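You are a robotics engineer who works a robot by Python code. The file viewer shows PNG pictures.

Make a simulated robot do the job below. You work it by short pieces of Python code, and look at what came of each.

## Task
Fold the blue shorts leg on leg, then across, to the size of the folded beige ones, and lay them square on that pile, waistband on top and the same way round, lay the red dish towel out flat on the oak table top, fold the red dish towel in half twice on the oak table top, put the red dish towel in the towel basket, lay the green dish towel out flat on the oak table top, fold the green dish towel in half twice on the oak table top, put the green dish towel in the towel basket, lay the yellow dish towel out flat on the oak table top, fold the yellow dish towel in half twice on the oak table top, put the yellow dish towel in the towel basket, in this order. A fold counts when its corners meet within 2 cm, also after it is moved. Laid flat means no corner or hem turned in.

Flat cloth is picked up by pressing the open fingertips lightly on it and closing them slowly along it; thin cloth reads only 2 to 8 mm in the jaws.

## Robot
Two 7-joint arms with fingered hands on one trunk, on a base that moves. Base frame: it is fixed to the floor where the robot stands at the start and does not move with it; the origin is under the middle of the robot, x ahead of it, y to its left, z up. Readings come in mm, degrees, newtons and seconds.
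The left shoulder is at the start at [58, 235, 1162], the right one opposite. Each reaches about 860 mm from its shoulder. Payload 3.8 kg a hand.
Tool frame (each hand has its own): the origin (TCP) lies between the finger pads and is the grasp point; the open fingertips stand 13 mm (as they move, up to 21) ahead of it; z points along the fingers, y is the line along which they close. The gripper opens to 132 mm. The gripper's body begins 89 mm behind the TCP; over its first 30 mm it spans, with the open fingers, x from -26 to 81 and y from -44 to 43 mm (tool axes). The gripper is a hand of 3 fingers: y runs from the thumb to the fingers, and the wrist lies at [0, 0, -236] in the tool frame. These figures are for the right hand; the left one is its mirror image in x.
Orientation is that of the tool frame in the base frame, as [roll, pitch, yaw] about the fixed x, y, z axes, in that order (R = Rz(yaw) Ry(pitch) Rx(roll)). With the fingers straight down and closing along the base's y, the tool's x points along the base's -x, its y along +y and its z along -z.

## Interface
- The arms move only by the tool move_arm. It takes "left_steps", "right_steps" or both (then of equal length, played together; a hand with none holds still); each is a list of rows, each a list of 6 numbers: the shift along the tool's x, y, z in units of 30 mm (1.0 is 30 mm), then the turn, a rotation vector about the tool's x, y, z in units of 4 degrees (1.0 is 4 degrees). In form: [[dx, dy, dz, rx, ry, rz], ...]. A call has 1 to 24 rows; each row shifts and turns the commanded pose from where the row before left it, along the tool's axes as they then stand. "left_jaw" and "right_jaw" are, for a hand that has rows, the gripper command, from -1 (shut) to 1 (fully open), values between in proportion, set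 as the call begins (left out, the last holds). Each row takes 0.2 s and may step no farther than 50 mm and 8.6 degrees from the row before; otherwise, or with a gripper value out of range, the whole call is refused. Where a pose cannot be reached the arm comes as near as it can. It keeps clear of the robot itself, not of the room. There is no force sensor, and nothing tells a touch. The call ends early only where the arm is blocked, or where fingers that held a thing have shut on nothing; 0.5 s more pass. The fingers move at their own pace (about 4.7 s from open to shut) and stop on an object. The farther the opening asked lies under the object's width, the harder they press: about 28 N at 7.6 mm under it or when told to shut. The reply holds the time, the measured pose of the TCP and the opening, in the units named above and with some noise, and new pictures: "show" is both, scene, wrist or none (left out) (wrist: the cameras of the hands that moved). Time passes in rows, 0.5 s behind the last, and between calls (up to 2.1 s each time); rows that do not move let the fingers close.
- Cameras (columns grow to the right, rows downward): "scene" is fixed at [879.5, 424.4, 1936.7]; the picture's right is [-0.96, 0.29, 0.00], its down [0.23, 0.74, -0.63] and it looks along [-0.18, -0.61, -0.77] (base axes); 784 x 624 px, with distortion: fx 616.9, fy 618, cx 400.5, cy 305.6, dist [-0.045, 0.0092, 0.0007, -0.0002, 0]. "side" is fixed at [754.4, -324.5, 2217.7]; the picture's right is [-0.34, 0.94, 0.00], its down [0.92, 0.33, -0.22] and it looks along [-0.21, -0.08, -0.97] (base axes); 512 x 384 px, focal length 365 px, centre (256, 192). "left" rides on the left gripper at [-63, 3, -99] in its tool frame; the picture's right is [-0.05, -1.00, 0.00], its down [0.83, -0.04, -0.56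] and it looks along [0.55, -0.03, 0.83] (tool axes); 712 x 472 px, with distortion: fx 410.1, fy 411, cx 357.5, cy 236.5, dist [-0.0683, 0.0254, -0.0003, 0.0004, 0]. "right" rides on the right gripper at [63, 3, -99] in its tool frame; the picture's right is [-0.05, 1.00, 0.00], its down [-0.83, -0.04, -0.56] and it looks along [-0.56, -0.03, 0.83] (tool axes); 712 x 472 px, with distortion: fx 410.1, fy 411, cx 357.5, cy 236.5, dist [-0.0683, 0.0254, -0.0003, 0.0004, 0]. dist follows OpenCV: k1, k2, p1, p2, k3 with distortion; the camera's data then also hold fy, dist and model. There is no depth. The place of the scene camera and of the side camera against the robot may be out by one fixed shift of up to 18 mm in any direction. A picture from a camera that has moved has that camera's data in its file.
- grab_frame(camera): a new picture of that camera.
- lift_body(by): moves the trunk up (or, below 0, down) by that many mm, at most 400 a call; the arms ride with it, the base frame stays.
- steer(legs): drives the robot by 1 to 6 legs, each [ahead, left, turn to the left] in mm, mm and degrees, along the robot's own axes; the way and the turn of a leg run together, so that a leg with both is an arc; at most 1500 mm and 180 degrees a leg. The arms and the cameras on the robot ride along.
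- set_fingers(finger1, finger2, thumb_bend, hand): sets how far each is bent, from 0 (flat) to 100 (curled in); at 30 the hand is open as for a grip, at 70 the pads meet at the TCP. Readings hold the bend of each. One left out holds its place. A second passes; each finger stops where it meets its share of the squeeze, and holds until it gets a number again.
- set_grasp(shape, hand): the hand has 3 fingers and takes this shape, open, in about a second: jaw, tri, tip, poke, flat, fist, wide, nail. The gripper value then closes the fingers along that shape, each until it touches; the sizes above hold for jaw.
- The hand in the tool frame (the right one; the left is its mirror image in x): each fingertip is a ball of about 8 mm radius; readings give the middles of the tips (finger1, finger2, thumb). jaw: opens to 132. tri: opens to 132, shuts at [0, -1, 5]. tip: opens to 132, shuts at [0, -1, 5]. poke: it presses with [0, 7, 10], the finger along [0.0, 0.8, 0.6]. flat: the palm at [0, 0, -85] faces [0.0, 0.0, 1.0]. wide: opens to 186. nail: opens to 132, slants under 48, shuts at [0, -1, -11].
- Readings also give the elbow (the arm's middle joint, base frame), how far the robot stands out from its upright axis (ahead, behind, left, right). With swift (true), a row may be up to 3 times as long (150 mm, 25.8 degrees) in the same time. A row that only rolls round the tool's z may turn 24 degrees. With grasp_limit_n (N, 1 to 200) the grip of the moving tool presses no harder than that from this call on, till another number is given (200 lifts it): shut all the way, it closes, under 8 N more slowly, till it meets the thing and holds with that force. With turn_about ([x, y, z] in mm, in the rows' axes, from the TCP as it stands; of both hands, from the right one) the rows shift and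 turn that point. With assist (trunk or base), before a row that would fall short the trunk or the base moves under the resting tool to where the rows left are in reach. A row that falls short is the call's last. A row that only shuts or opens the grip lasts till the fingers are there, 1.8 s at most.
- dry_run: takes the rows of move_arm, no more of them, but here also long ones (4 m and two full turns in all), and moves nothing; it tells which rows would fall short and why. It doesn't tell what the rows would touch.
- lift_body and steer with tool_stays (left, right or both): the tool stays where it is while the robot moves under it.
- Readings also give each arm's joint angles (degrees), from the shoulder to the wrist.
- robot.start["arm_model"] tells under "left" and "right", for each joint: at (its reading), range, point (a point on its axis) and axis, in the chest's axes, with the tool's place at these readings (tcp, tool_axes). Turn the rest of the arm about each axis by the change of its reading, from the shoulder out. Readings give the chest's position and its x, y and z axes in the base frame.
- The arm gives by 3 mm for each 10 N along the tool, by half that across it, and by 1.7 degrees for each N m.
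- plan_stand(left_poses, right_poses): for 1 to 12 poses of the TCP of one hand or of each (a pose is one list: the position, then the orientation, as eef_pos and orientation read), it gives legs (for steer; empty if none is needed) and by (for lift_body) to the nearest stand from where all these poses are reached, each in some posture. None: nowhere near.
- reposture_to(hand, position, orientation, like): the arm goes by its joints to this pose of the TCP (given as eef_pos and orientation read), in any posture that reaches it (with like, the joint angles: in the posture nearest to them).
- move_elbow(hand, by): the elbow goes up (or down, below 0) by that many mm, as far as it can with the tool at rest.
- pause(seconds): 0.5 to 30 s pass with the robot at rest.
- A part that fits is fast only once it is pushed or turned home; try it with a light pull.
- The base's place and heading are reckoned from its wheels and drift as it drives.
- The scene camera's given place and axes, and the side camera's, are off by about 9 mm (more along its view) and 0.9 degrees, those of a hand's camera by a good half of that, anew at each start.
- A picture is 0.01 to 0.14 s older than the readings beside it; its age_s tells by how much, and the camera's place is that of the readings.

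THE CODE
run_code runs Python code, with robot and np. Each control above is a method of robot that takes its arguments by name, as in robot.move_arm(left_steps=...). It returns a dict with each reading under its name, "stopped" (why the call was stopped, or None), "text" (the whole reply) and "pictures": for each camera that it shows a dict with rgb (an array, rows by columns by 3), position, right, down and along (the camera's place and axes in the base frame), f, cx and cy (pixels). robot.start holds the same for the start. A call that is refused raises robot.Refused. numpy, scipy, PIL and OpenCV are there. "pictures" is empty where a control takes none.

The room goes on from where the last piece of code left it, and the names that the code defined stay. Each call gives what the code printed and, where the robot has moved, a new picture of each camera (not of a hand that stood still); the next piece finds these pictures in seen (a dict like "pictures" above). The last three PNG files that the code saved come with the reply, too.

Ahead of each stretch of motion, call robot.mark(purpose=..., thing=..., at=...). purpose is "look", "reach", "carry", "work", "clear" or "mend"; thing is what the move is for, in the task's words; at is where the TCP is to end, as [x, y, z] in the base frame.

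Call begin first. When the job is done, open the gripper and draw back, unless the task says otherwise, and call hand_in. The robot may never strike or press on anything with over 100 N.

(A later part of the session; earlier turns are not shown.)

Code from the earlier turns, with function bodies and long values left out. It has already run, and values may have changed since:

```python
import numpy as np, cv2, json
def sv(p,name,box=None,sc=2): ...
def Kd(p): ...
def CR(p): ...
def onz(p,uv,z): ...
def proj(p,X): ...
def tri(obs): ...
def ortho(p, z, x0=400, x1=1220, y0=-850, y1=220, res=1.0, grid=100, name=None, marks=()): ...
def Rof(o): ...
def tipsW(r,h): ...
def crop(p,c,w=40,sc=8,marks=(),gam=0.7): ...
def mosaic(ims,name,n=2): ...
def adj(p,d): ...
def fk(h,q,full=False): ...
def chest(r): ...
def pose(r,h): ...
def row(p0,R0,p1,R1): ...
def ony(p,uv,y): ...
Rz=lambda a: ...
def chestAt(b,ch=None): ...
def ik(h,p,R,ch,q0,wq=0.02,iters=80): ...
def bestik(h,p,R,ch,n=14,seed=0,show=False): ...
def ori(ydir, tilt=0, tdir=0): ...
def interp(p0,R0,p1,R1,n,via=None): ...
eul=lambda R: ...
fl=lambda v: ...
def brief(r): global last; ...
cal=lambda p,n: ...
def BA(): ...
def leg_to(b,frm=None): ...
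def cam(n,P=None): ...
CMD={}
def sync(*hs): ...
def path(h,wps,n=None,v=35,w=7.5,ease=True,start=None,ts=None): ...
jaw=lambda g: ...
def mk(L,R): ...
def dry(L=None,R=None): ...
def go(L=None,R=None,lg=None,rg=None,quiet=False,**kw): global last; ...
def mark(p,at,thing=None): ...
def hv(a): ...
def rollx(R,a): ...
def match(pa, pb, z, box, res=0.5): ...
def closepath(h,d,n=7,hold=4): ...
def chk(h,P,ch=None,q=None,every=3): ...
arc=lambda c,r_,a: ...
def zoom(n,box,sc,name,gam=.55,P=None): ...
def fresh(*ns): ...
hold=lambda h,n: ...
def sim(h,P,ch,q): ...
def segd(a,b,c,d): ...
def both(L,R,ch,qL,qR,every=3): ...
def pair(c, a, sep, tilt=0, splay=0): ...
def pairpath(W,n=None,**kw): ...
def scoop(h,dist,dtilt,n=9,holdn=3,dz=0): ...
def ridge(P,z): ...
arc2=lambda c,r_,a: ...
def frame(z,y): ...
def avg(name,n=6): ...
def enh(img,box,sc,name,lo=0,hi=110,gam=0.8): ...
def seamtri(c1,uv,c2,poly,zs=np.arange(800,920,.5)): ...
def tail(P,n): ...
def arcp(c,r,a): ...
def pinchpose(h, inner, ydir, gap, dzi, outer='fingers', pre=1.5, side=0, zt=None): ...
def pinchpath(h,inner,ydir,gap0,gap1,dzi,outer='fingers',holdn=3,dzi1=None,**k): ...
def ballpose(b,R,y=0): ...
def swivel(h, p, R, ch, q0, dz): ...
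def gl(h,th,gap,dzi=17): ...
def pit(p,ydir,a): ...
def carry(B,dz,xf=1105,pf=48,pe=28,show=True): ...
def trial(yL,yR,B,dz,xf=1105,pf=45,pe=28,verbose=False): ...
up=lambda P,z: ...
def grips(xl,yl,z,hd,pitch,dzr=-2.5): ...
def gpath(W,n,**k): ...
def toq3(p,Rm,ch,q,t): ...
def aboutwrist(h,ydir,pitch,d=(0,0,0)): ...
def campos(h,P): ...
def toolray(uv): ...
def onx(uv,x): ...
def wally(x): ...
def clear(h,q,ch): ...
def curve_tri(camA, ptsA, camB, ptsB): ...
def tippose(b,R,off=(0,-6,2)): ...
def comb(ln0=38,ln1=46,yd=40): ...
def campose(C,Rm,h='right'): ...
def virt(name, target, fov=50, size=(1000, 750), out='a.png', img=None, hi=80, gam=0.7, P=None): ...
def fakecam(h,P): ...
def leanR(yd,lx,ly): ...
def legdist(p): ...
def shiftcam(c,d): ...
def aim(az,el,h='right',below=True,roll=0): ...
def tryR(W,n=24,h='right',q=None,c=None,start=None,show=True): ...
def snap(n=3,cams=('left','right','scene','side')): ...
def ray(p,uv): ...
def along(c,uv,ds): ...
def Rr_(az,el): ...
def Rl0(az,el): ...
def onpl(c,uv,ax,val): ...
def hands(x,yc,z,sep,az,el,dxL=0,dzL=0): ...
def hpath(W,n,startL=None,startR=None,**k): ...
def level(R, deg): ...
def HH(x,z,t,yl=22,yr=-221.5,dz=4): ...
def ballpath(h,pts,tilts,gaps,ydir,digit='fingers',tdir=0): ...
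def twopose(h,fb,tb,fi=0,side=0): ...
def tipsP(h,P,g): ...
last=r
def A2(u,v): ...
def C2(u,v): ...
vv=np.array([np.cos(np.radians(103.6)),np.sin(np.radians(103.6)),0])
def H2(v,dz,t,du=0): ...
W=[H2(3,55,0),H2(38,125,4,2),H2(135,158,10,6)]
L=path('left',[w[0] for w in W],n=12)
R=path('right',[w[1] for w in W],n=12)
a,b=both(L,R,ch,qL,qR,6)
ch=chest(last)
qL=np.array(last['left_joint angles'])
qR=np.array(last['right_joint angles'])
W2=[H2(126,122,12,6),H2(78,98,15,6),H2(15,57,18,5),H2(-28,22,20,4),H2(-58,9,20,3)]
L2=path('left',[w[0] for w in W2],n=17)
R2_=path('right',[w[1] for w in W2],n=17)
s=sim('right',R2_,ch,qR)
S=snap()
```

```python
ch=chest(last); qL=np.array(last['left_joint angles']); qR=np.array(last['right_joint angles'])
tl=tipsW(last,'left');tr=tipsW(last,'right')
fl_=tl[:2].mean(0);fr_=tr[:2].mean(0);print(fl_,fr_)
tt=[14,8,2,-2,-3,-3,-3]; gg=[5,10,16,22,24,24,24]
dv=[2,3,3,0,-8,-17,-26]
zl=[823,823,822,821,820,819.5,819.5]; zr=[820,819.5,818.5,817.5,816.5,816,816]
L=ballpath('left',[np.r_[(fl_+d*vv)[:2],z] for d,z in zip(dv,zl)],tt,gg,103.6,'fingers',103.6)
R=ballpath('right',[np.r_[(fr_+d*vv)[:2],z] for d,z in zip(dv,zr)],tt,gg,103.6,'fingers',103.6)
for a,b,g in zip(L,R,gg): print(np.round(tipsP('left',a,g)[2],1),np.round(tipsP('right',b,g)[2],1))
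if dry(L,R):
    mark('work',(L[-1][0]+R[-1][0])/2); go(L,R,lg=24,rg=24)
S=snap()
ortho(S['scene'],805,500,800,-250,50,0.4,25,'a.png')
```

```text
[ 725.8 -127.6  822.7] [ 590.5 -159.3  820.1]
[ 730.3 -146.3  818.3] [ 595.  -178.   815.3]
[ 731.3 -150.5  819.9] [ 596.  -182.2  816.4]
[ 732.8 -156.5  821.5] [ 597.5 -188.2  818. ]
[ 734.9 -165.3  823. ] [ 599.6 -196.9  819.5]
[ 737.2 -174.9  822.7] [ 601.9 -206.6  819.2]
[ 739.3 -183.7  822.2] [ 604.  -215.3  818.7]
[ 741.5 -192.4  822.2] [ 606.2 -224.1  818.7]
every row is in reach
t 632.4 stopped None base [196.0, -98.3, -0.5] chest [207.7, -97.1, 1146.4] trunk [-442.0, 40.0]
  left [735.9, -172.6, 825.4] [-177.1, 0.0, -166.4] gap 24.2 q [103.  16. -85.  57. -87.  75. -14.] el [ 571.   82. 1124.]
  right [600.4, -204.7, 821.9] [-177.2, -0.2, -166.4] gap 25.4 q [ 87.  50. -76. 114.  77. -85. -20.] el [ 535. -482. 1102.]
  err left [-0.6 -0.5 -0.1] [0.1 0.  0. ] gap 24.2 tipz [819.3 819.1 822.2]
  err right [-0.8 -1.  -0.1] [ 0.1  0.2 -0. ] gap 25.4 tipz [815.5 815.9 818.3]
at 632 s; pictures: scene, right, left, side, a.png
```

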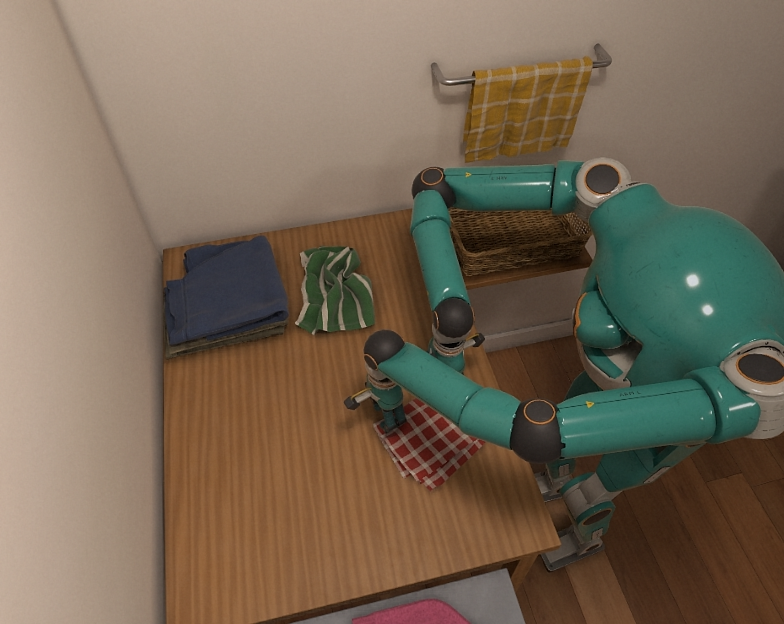

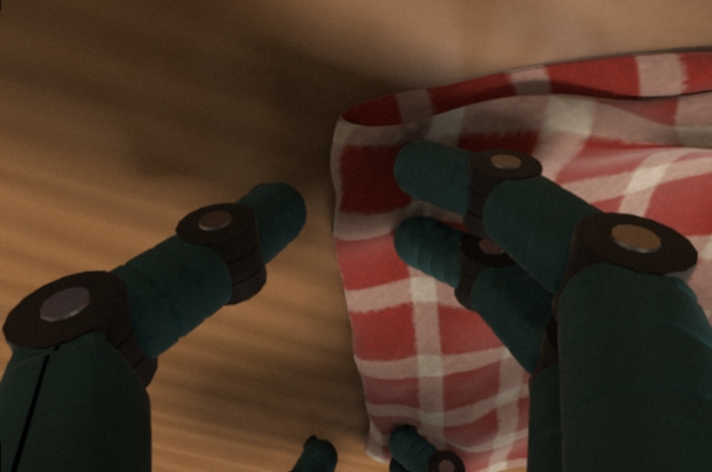

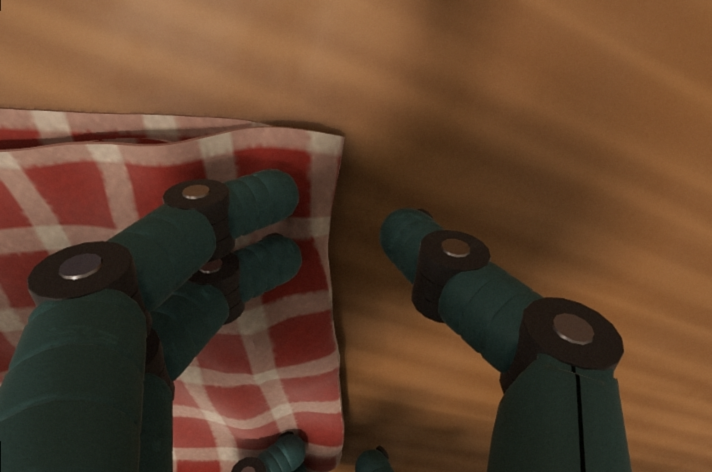

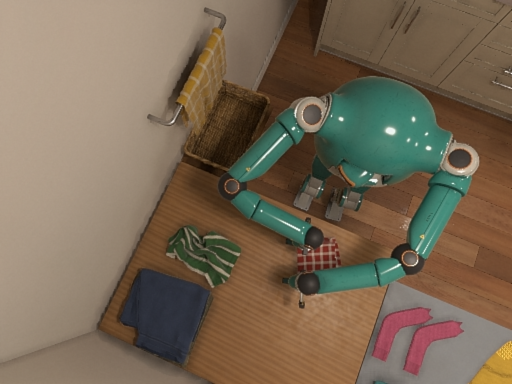

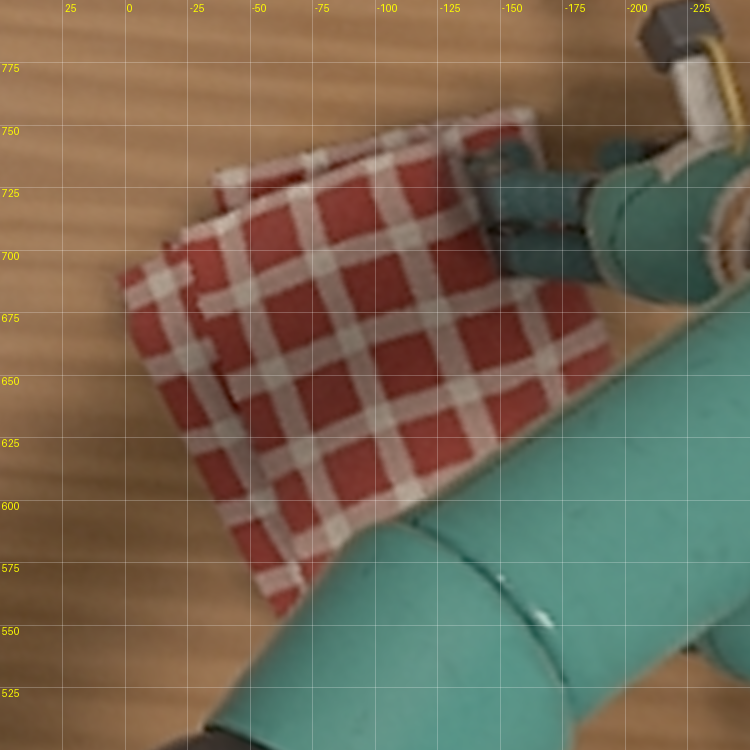

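```python
ch=chest(last); qL=np.array(last['left_joint angles']); qR=np.array(last['right_joint angles'])
pl,Rl=CMD['left'];pr,Rr=CMD['right']
A_=(pl-20*vv+np.array([0,0,-2]),Rl)
L=path('left',[A_],n=4,ease=False)+path('left',[(pl-26*vv+np.array([0,0,35]),Rl),((700,-90,915),ori(85)),((630,40,925),ori(50))],n=10,start=A_)
R=hold('right',4)+path('right',[(pr+np.array([0,0,35]),Rr),((570,-235,900),ori(125)),((540,-260,915),ori(150))],n=10)
both(L,R,ch,qL,qR,4)
if dry(L,R):
    mark('clear',L[-1][0]); go(L,R)
S=snap(5)
ortho(S['scene'],805,480,800,-280,50,0.4,25,'a.png')
ortho(S['side'],805,480,800,-280,50,0.4,25,'b.png')
```

```text
0 L 0 [ 738. -177.  825.] [103.  15. -85.  56. -87.  75. -15.] R 0 [ 601. -204.  822.] [ 87.  50. -77. 114.  77. -85. -20.] elR [ 535. -481. 1102.] d 129
4 L 0 [ 742. -196.  844.] [105.  12. -84.  50. -86.  77. -17.] R 0 [ 601. -204.  838.] [ 88.  50. -75. 115.  79. -87. -20.] elR [ 536. -482. 1111.] d 120
8 L 0 [700. -91. 915.] [108.  36. -82.  84. -84.  83. -24.] R 0 [ 573. -232.  898.] [ 91.  61. -70. 125.  87. -88. -39.] elR [ 513. -524. 1149.] d 190
12 L 0 [639.  26. 925.] [104.  59. -80. 111. -85.  82. -52.] R 0 [ 543. -258.  915.] [ 90.  67. -68. 133.  90. -87. -62.] elR [ 490. -552. 1165.] d 299
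13 L 0 [630.  40. 925.] [103.  62. -80. 114. -85.  82. -56.] R 0 [ 540. -260.  915.] [ 90.  68. -68. 134.  91. -87. -64.] elR [ 488. -554. 1165.] d 313
every row is in reach
t 635.6 stopped None base [196.0, -98.3, -0.5] chest [207.7, -97.0, 1146.7] trunk [-442.0, 40.0]
  left [629.8, 39.7, 924.8] [-180.0, 0.2, 140.0] gap 24.2 q [103.  62. -81. 114. -85.  82. -56.] el [ 521.  316. 1202.]
  right [540.5, -260.7, 914.8] [-179.9, -0.2, -119.7] gap 25.4 q [ 91.  68. -69. 134.  90. -87. -65.] el [ 488. -554. 1167.]
  err left [-0.2 -0.3 -0.2] [-0.1 -0.2 -0. ] gap 24.2 tipz [919.7 919.5 920.5]
  err right [ 0.5 -0.7 -0.2] [-0.2  0.   0.3] gap 25.4 tipz [909.4 909.7 910.2]
at 636 s; pictures: scene, right, left, side, a.png, b.png
```

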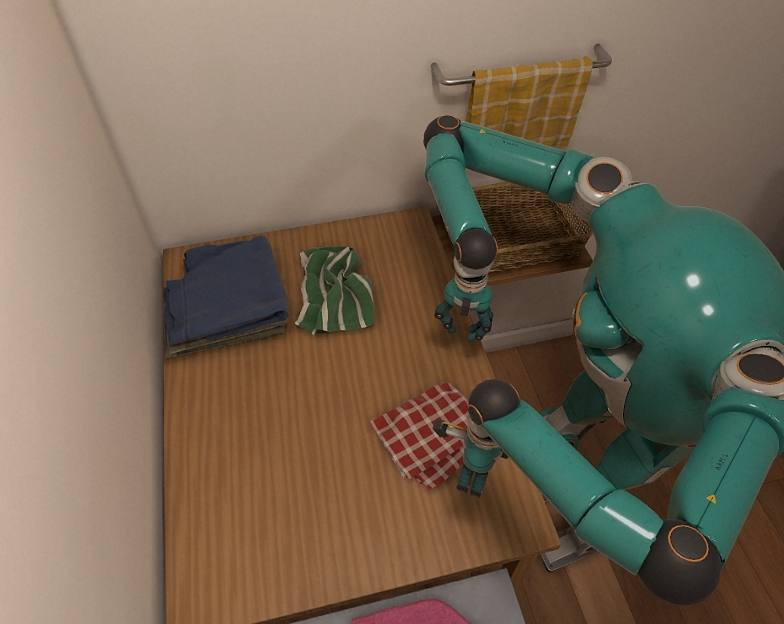

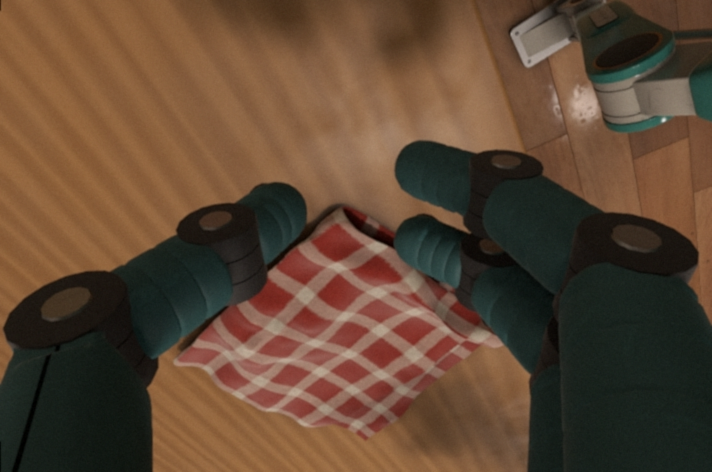

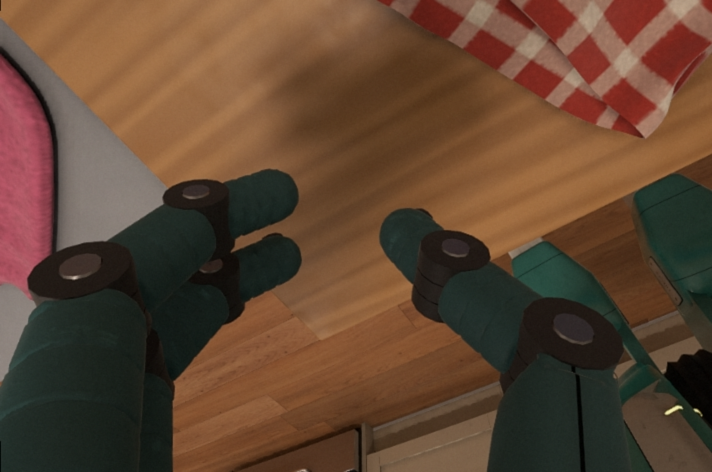

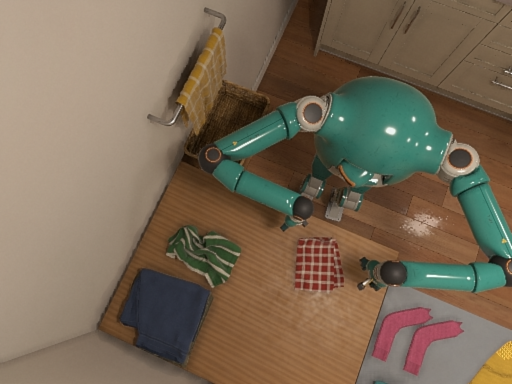

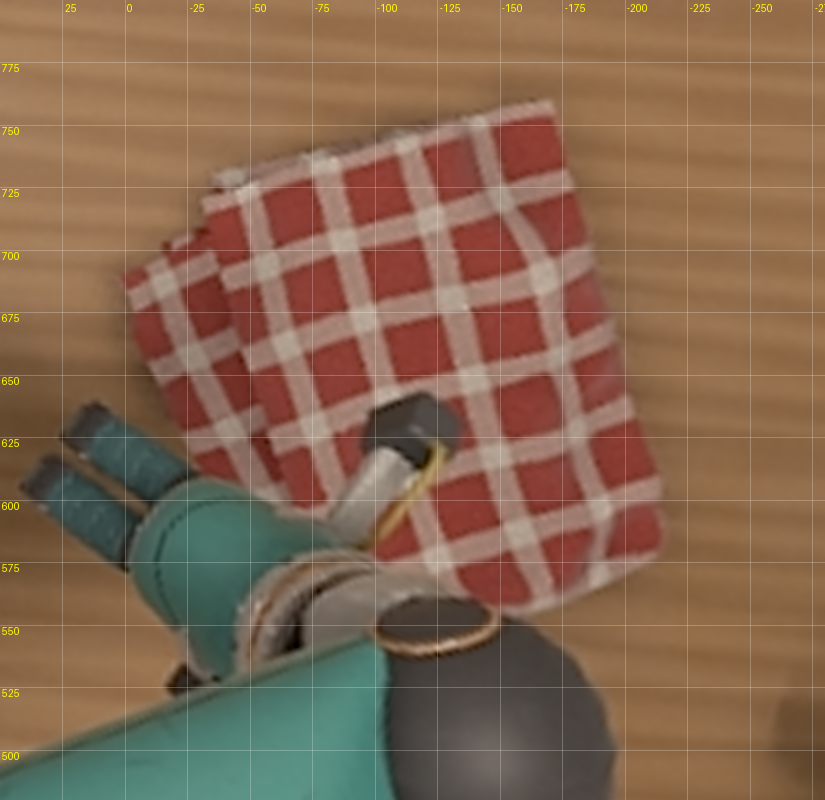

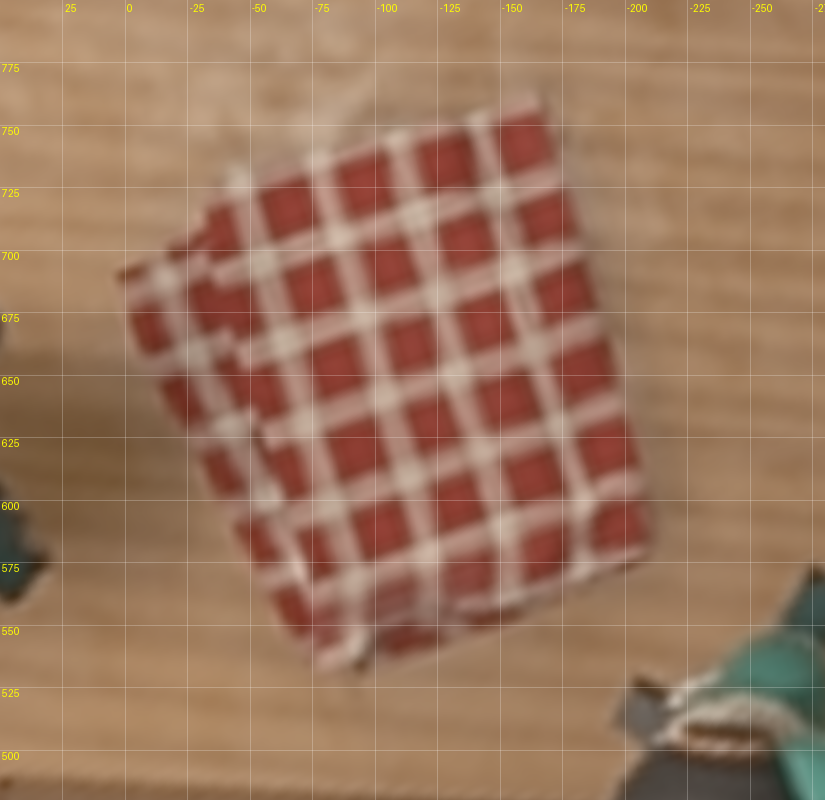

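```python
ch=chest(last); qL=np.array(last['left_joint angles']); qR=np.array(last['right_joint angles'])
Rb=ori(205,10,205)
R=path('right',[((620,-130,915),ori(180)),((700,-8,862),Rb)],n=12)
L=path('left',[((640,150,930),ori(25))],n=12)
both(L,R,ch,qL,qR,4)
if dry(L,R):
    mark('mend',R[-1][0]); go(L,R,rg=30)
S=snap(5)
tr=tipsW(last,'right');print(np.round(tr,1))
enh(S['right']['rgb'],(150,150,560,472),2.4,'a.png',hi=170)
ortho(S['right'],802,640,780,-90,50,0.2,10,'b.png',marks=tr)
ortho(S['scene'],803,640,780,-90,50,0.2,10,'c.png')
```

```text
0 L 0 [630.  45. 925.] [103.  63. -81. 114. -85.  82. -58.] R 0 [ 547. -248.  915.] [ 91.  65. -69. 132.  90. -87. -67.] elR [ 498. -542. 1164.] d 304
4 L 0 [634.  85. 927.] [101.  69. -80. 115. -84.  81. -72.] R 0 [ 606. -152.  915.] [ 97.  46. -71. 112.  89. -90. -89.] elR [ 555. -447. 1153.] d 239
8 L 0 [638. 125. 929.] [100.  75. -80. 115. -84.  81. -87.] R 0 [664. -62. 895.] [ 102.   26.  -74.   79.   92.  -92. -120.] elR [ 575. -332. 1140.] d 186
11 L 0 [640. 150. 930.] [ 98.  78. -80. 114. -83.  81. -97.] R 0 [700.  -8. 862.] [ 104.    7.  -76.   44.   92.  -93. -147.] elR [ 555. -227. 1124.] d 171
every row is in reach
t 638.4 stopped None base [196.0, -98.3, -0.5] chest [207.7, -97.1, 1146.3] trunk [-442.0, 40.0]
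  left [639.6, 150.0, 929.7] [-179.9, 0.2, 115.0] gap 24.2 q [ 99.  78. -80. 114. -83.  81. -97.] el [ 458.  384. 1210.]
  right [699.3, -8.2, 862.0] [169.8, -0.1, -64.8] gap 31.2 q [ 104.    6.  -75.   44.   91.  -94. -147.] el [ 555. -226. 1122.]
  err left [-0.4  0.  -0.3] [-0.2  0.  -0. ] gap 24.2 tipz [924.6 924.3 925.4]
  err right [-0.7 -0.2  0. ] [-0.2  0.1  0.2] gap 31.2 tipz [860.6 860.7 854. ]
[[683.5 -29.2 860.6]
 [673.2  -6.9 860.7]
 [720.3   1.9 854. ]]
at 638 s; pictures: scene, right, left, side, a.png, b.png, c.png
```

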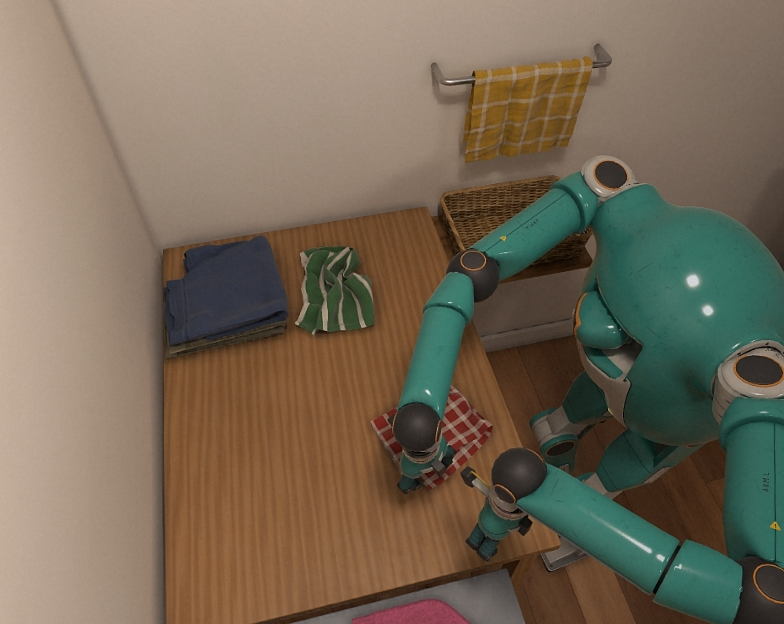

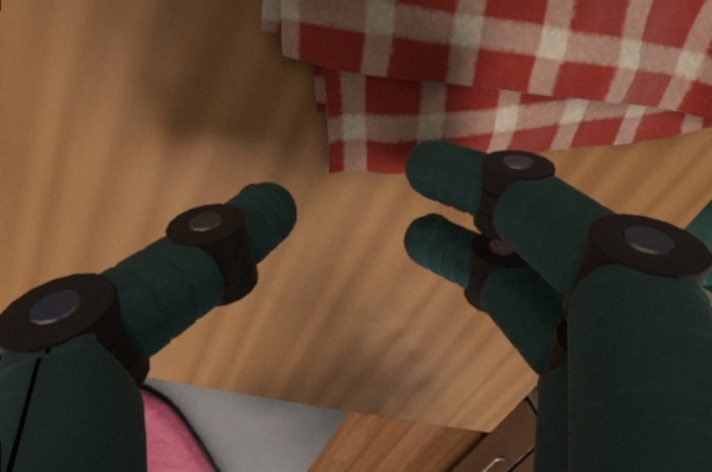

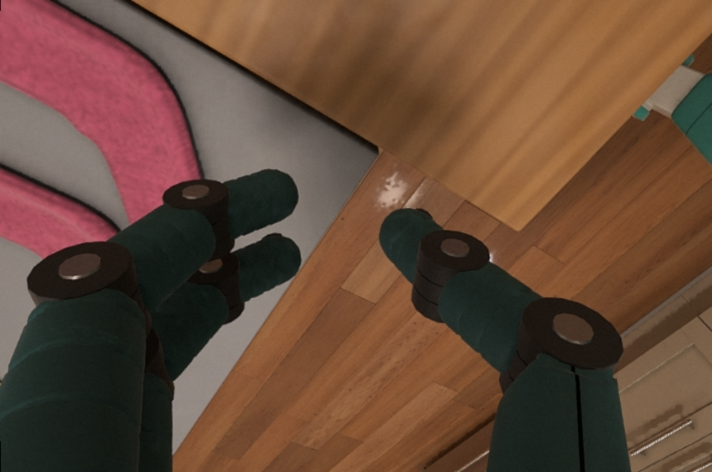

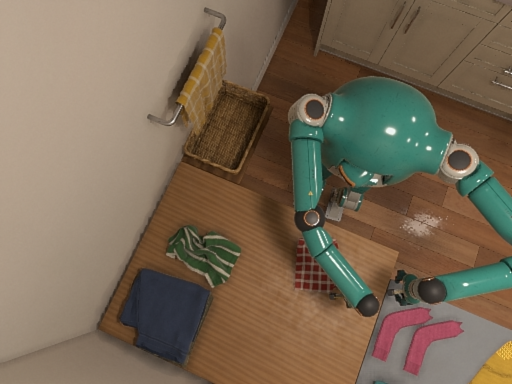

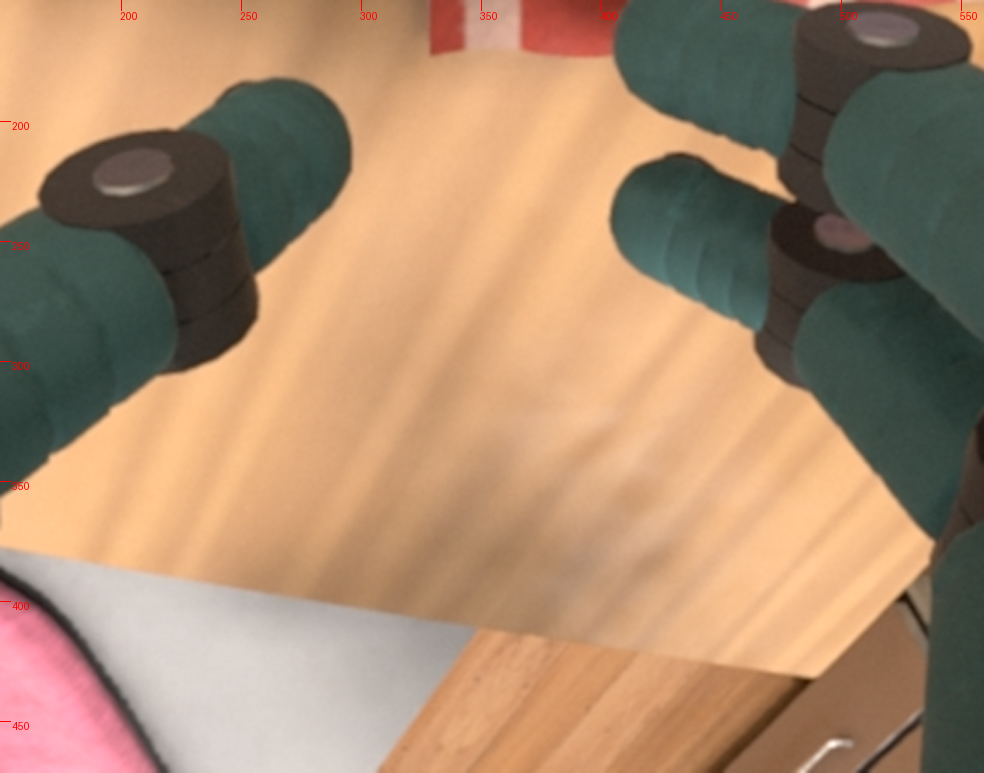

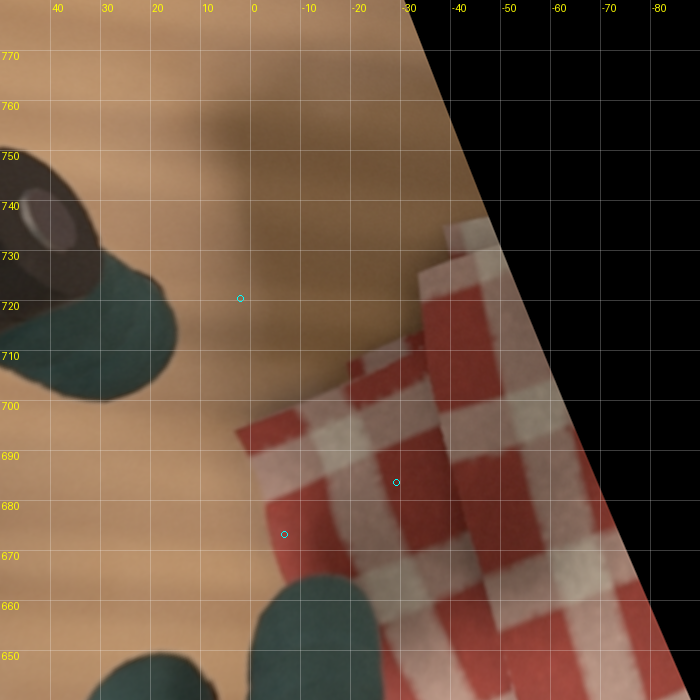

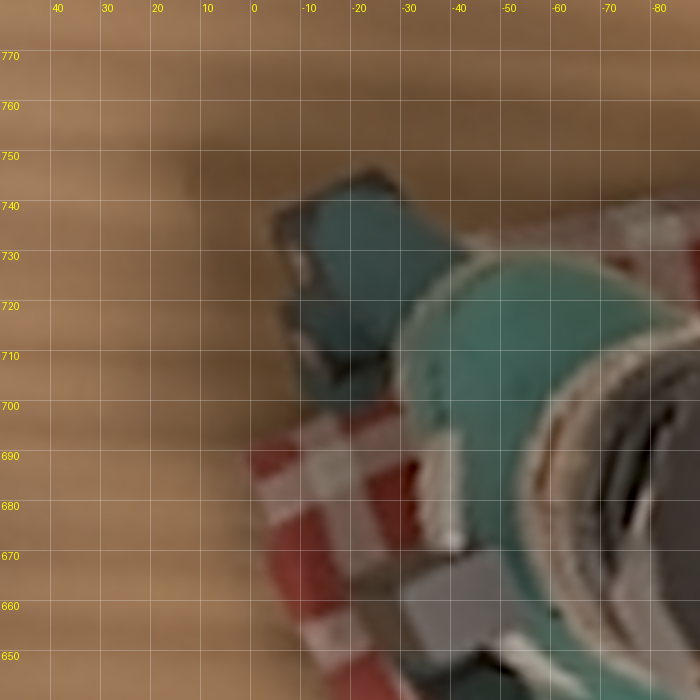

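```python
ch=chest(last); qR=np.array(last['right_joint angles'])
uh=np.array([np.cos(np.radians(28)),np.sin(np.radians(28)),0]); e0=np.array([698.7,-8.4,0])
def TB(u,z,t=15,g=30): return ballpath('right',[e0+u*uh+np.array([0,0,z])],[t],[g],208,'thumb',208)[0]
A_=TB(14,805.3)
R=path('right',[TB(16,825),A_],n=5)+[TB(10,805.3),TB(6,805.3),TB(4,807),TB(1,811),TB(-2,815),TB(-5,818),TB(-9,820)]
print(np.round(tipsP('right',A_,30),1))
chk('right',R)
if dry(None,R):
    mark('mend',R[-1][0]); go(None,R)
S=snap(5)
tr=tipsW(last,'right');print(np.round(tr,1))
enh(S['right']['rgb'],(180,80,520,330),3,'a.png',hi=170)
enh(S['scene']['rgb'],(390,440,470,510),12,'b.png',hi=170)
```

```text
[[677.6 -33.2 816.9]
 [666.3 -12.  816.9]
 [711.7  -1.5 805.2]]
   right 2 0 [694. -11. 833.] [ 103.   -1.  -76.   29.   92.  -96. -158.] el [ 538. -191. 1106.]
   right 5 0 [689. -14. 816.] [ 101.   -0.  -77.   31.   91.  -94. -157.] el [ 539. -197. 1096.]
   right 8 0 [681. -18. 821.] [ 101.    4.  -77.   40.   91.  -94. -152.] el [ 548. -217. 1098.]
   right 11 0 [672. -23. 830.] [ 100.    7.  -76.   47.   92.  -95. -148.] el [ 555. -235. 1102.]
every row is in reach
t 641.1 stopped None base [196.0, -98.3, -0.5] chest [207.8, -97.1, 1146.4] trunk [-442.0, 40.0]
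  left [639.7, 149.8, 929.6] [-179.9, 0.2, 115.1] gap 24.2 q [ 99.  78. -80. 114. -83.  81. -97.] el [ 458.  384. 1210.]
  right [671.9, -22.8, 830.4] [165.0, 0.1, -62.2] gap 31.6 q [ 101.    8.  -77.   48.   93.  -94. -148.] el [ 556. -237. 1104.]
  err right [-0.3 -0.3  0.1] [ 0.1  0.  -0.2] gap 31.6 tipz [830.9 831.1 820.4]
[[657.1 -44.5 830.9]
 [645.7 -22.7 831.1]
 [691.7 -12.1 820.4]]
at 641 s; pictures: scene, right, side, a.png, b.png
```

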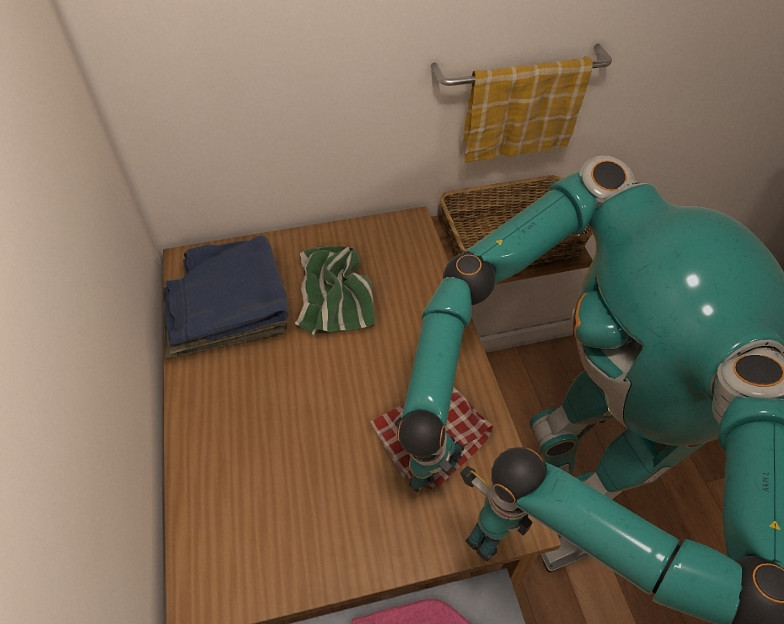

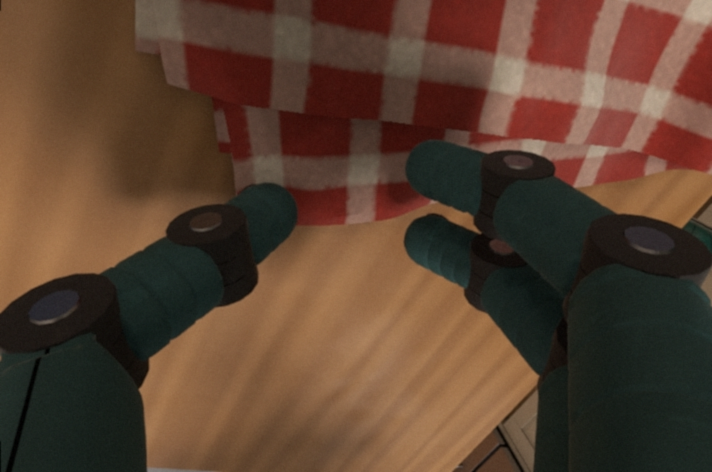

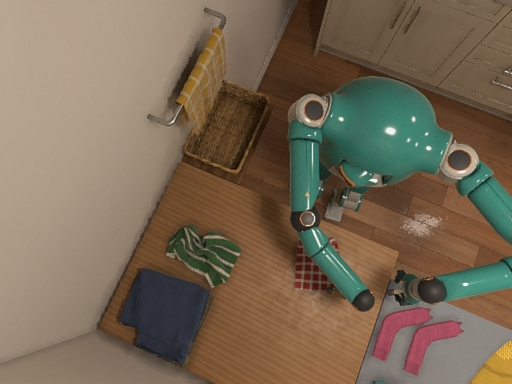

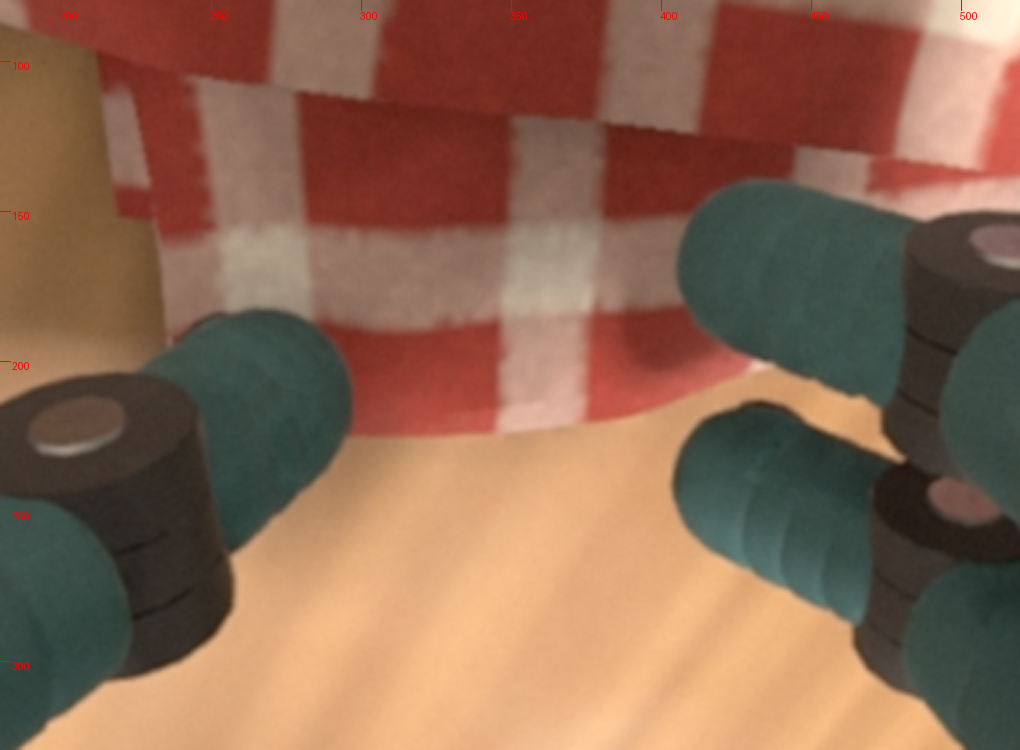

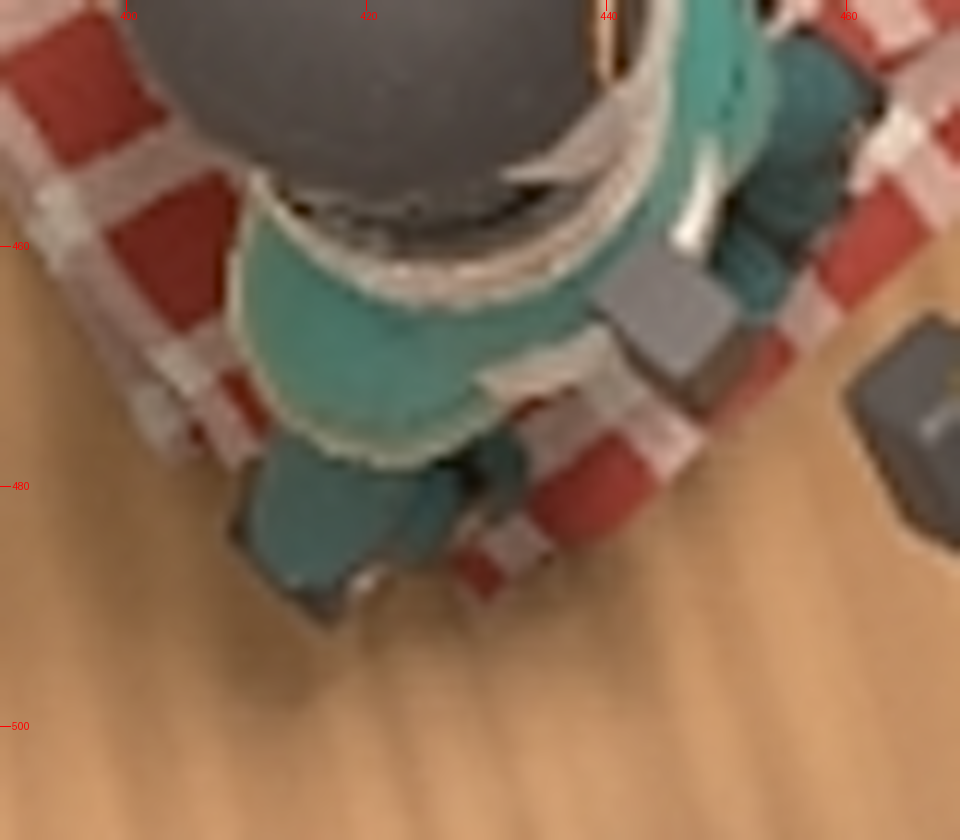

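```python
cs=shiftcam(S['scene'],(5,-3,-2)); cr=S['right']
def B2(u,v): return (390+u/12-.5,440+v/12-.5)
def A3(u,v): return (180+u/3-.5,80+v/3-.5)
print('s12 edge',tri([(cs,B2(690,455)),(cr,A3(542,426))]))
print('s11 edge',tri([(cs,B2(818,335)),(cr,A3(790,368))]))
print('TR',tri([(cs,B2(178,468)),(cr,(134,52))]))
print('TL',tri([(cs,B2(240,468)),(cr,(169,88))]))
for z in (803,806,809): print(onz(cs,B2(487,600),z))
print('thumb',proj(cs,tr[2]),B2(490,465))
```

```text
s12 edge (array([656.1, -13.1, 807.3]), [0.5323604004294896, 0.5323604004294592])
s11 edge (array([628.3, -28.1, 803.9]), [0.15151973748394904, 0.15151973748381425])
TR (array([734. , -37.8, 799.2]), [0.9970364772948968, 0.9970364772947575])
TL (array([724.2, -33.2, 802.8]), [0.15124058022630812, 0.15124058022633874])
[693.2  -1.2 803. ]
[693.8  -0.1 806. ]
[694.3   1.  809. ]
thumb [429.5 480.2] (430.3333333333333, 478.25)
at 641 s; pictures: none, as the robot has not moved
```

```python
ch=chest(last); qR=np.array(last['right_joint angles'])
c0=np.array([627,-124,813.2]); c1=np.array([562,-62,813.2])
R=path('right',[((665,-35,852),ori(204,10,204)),((632,-110,850),ori(197)),(c0+[0,0,14],ori(196))],n=10)+path('right',[(c0,ori(196))],n=3,ease=False,start=(c0+[0,0,14],ori(196)))
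N=27
s=np.linspace(0,1,N+1)[1:]
T=[(c0+(c1-c0)*np.clip((a-0.3)/0.7,0,1),ori(196-203*a)) for a in s]
q=chk('right',R); chk('right',T,q=q,every=6)
if dry(None,R):
    mark('mend',c0); go(None,R,rg=90)
S=snap()
ortho(S['side'],805,420,800,-280,100,0.5,25,'a.png')
```

```text
right 2 0 [662. -41. 852.] [ 100.   18.  -76.   69.   91.  -91. -133.] el [ 571. -296. 1116.]
   right 5 0 [641. -87. 851.] [  97.   31.  -77.   90.   86.  -87. -120.] el [ 571. -367. 1117.]
   right 8 0 [ 628. -121.  836.] [  93.   38.  -78.  101.   82.  -83. -113.] el [ 563. -410. 1111.]
   right 11 0 [ 627. -124.  818.] [  92.   38.  -79.  101.   80.  -82. -113.] el [ 561. -412. 1101.]
   right 12 0 [ 627. -124.  813.] [  91.   37.  -79.  100.   79.  -82. -113.] el [ 561. -411. 1099.]
   right 5 0 [ 627. -124.  813.] [ 89.  37. -76. 100.  78. -84. -69.] el [ 558. -413. 1087.]
   right 11 0 [ 614. -111.  813.] [ 87.  34. -73. 102.  75. -87. -21.] el [ 556. -404. 1072.]
   right 17 0 [593. -92. 813.] [ 84.  30. -70. 103.  72. -92.  27.] el [ 553. -388. 1050.]
   right 23 0 [572. -72. 813.] [ 81.  26. -67. 104.  68. -97.  75.] el [ 547. -369. 1026.]
   right 26 0 [562. -62. 813.] [ 79.  23. -65. 104.  66. -99.  98.] el [ 542. -358. 1013.]
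every row is in reach
t 644.0 stopped None base [196.0, -98.3, -0.5] chest [207.4, -97.1, 1146.9] trunk [-442.0, 40.0]
  left [639.6, 149.6, 930.1] [-179.9, 0.2, 115.1] gap 24.2 q [ 99.  78. -80. 114. -83.  81. -97.] el [ 458.  384. 1210.]
  right [627.0, -124.7, 813.8] [180.0, 0.1, -74.1] gap 87.8 q [  91.   37.  -79.  100.   79.  -82. -114.] el [ 560. -412. 1098.]
  err right [ 0.  -0.7  0.6] [ 0.1  0.  -0.1] gap 87.8 tipz [809.  808.6 809.7]
at 644 s; pictures: scene, right, side, a.png
```

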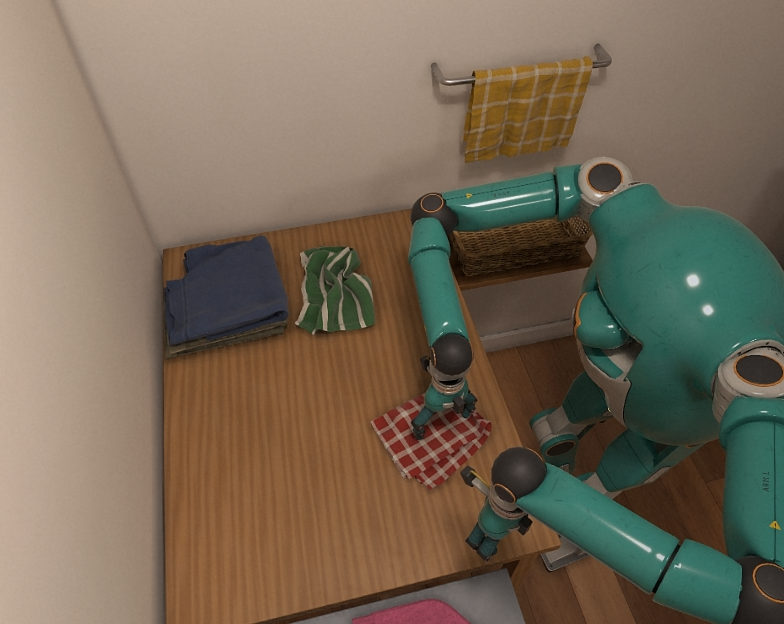

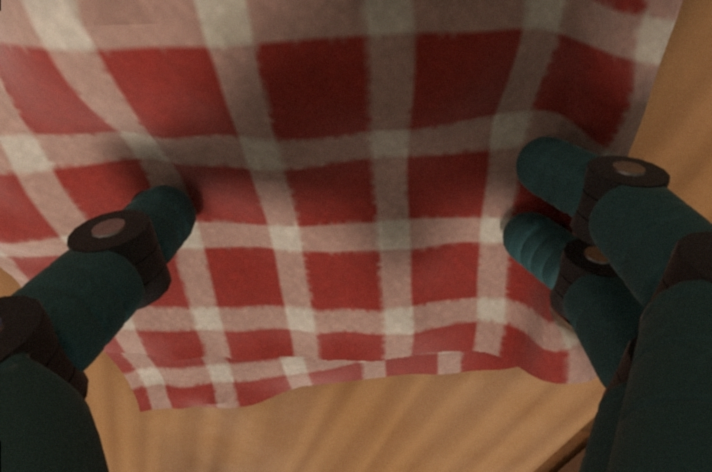

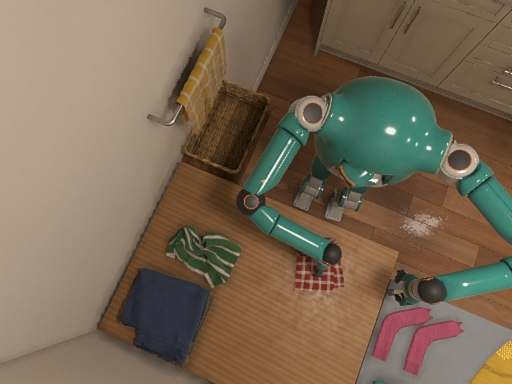

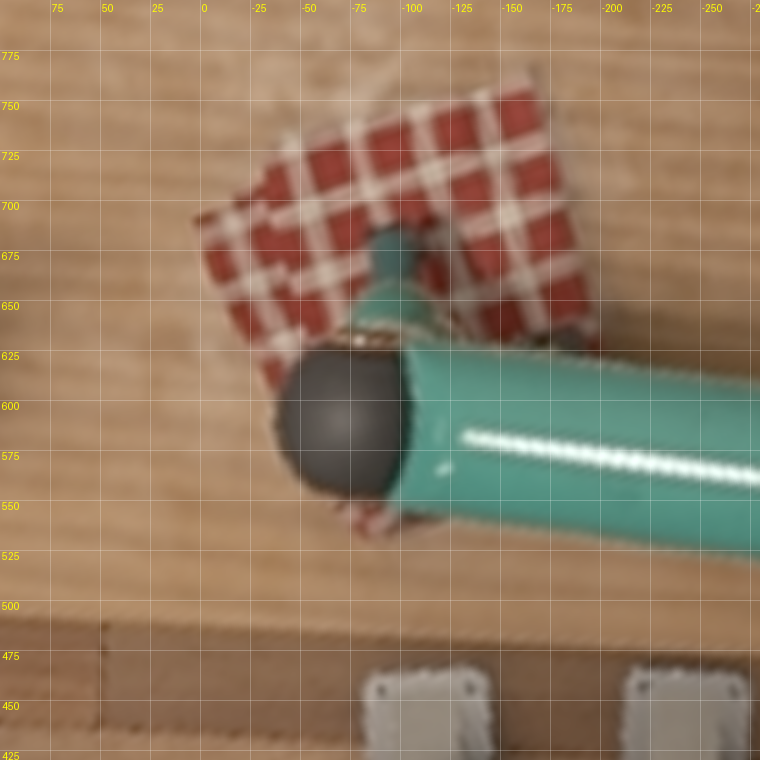

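```python
c0[2]=c1[2]=811.8
T=[(c0+(c1-c0)*np.clip((a-0.3)/0.7,0,1),ori(196-203*a)) for a in s]
mark('mend',c1)
go(None,T[:14],quiet=True)
S=snap(1)
ortho(S['scene'],805,400,800,-280,100,0.5,25,'b.png')
go(None,T[14:])
S=snap()
ortho(S['side'],803,400,800,-280,100,0.5,25,'a.png')
```

```text
err right [-0.3 -0.2  1. ] [0.4 0.1 0.3] gap 90.5 tipz [807.7 807.5 808.3]
t 650.4 stopped None base [196.0, -98.3, -0.5] chest [207.9, -97.1, 1145.9] trunk [-442.0, 40.0]
  left [639.6, 149.5, 930.1] [-179.9, 0.2, 115.1] gap 24.2 q [ 99.  78. -80. 114. -83.  81. -97.] el [ 458.  384. 1210.]
  right [561.9, -62.7, 813.0] [-179.9, -0.1, 82.8] gap 91.3 q [  78.   23.  -63.  104.   65. -101.   98.] el [ 539. -358. 1005.]
  err right [-0.1 -0.7  1.2] [ 0.1  0.1 -0.2] gap 91.3 tipz [806.9 808.1 809. ]
at 651 s; pictures: scene, right, side, b.png, a.png
```

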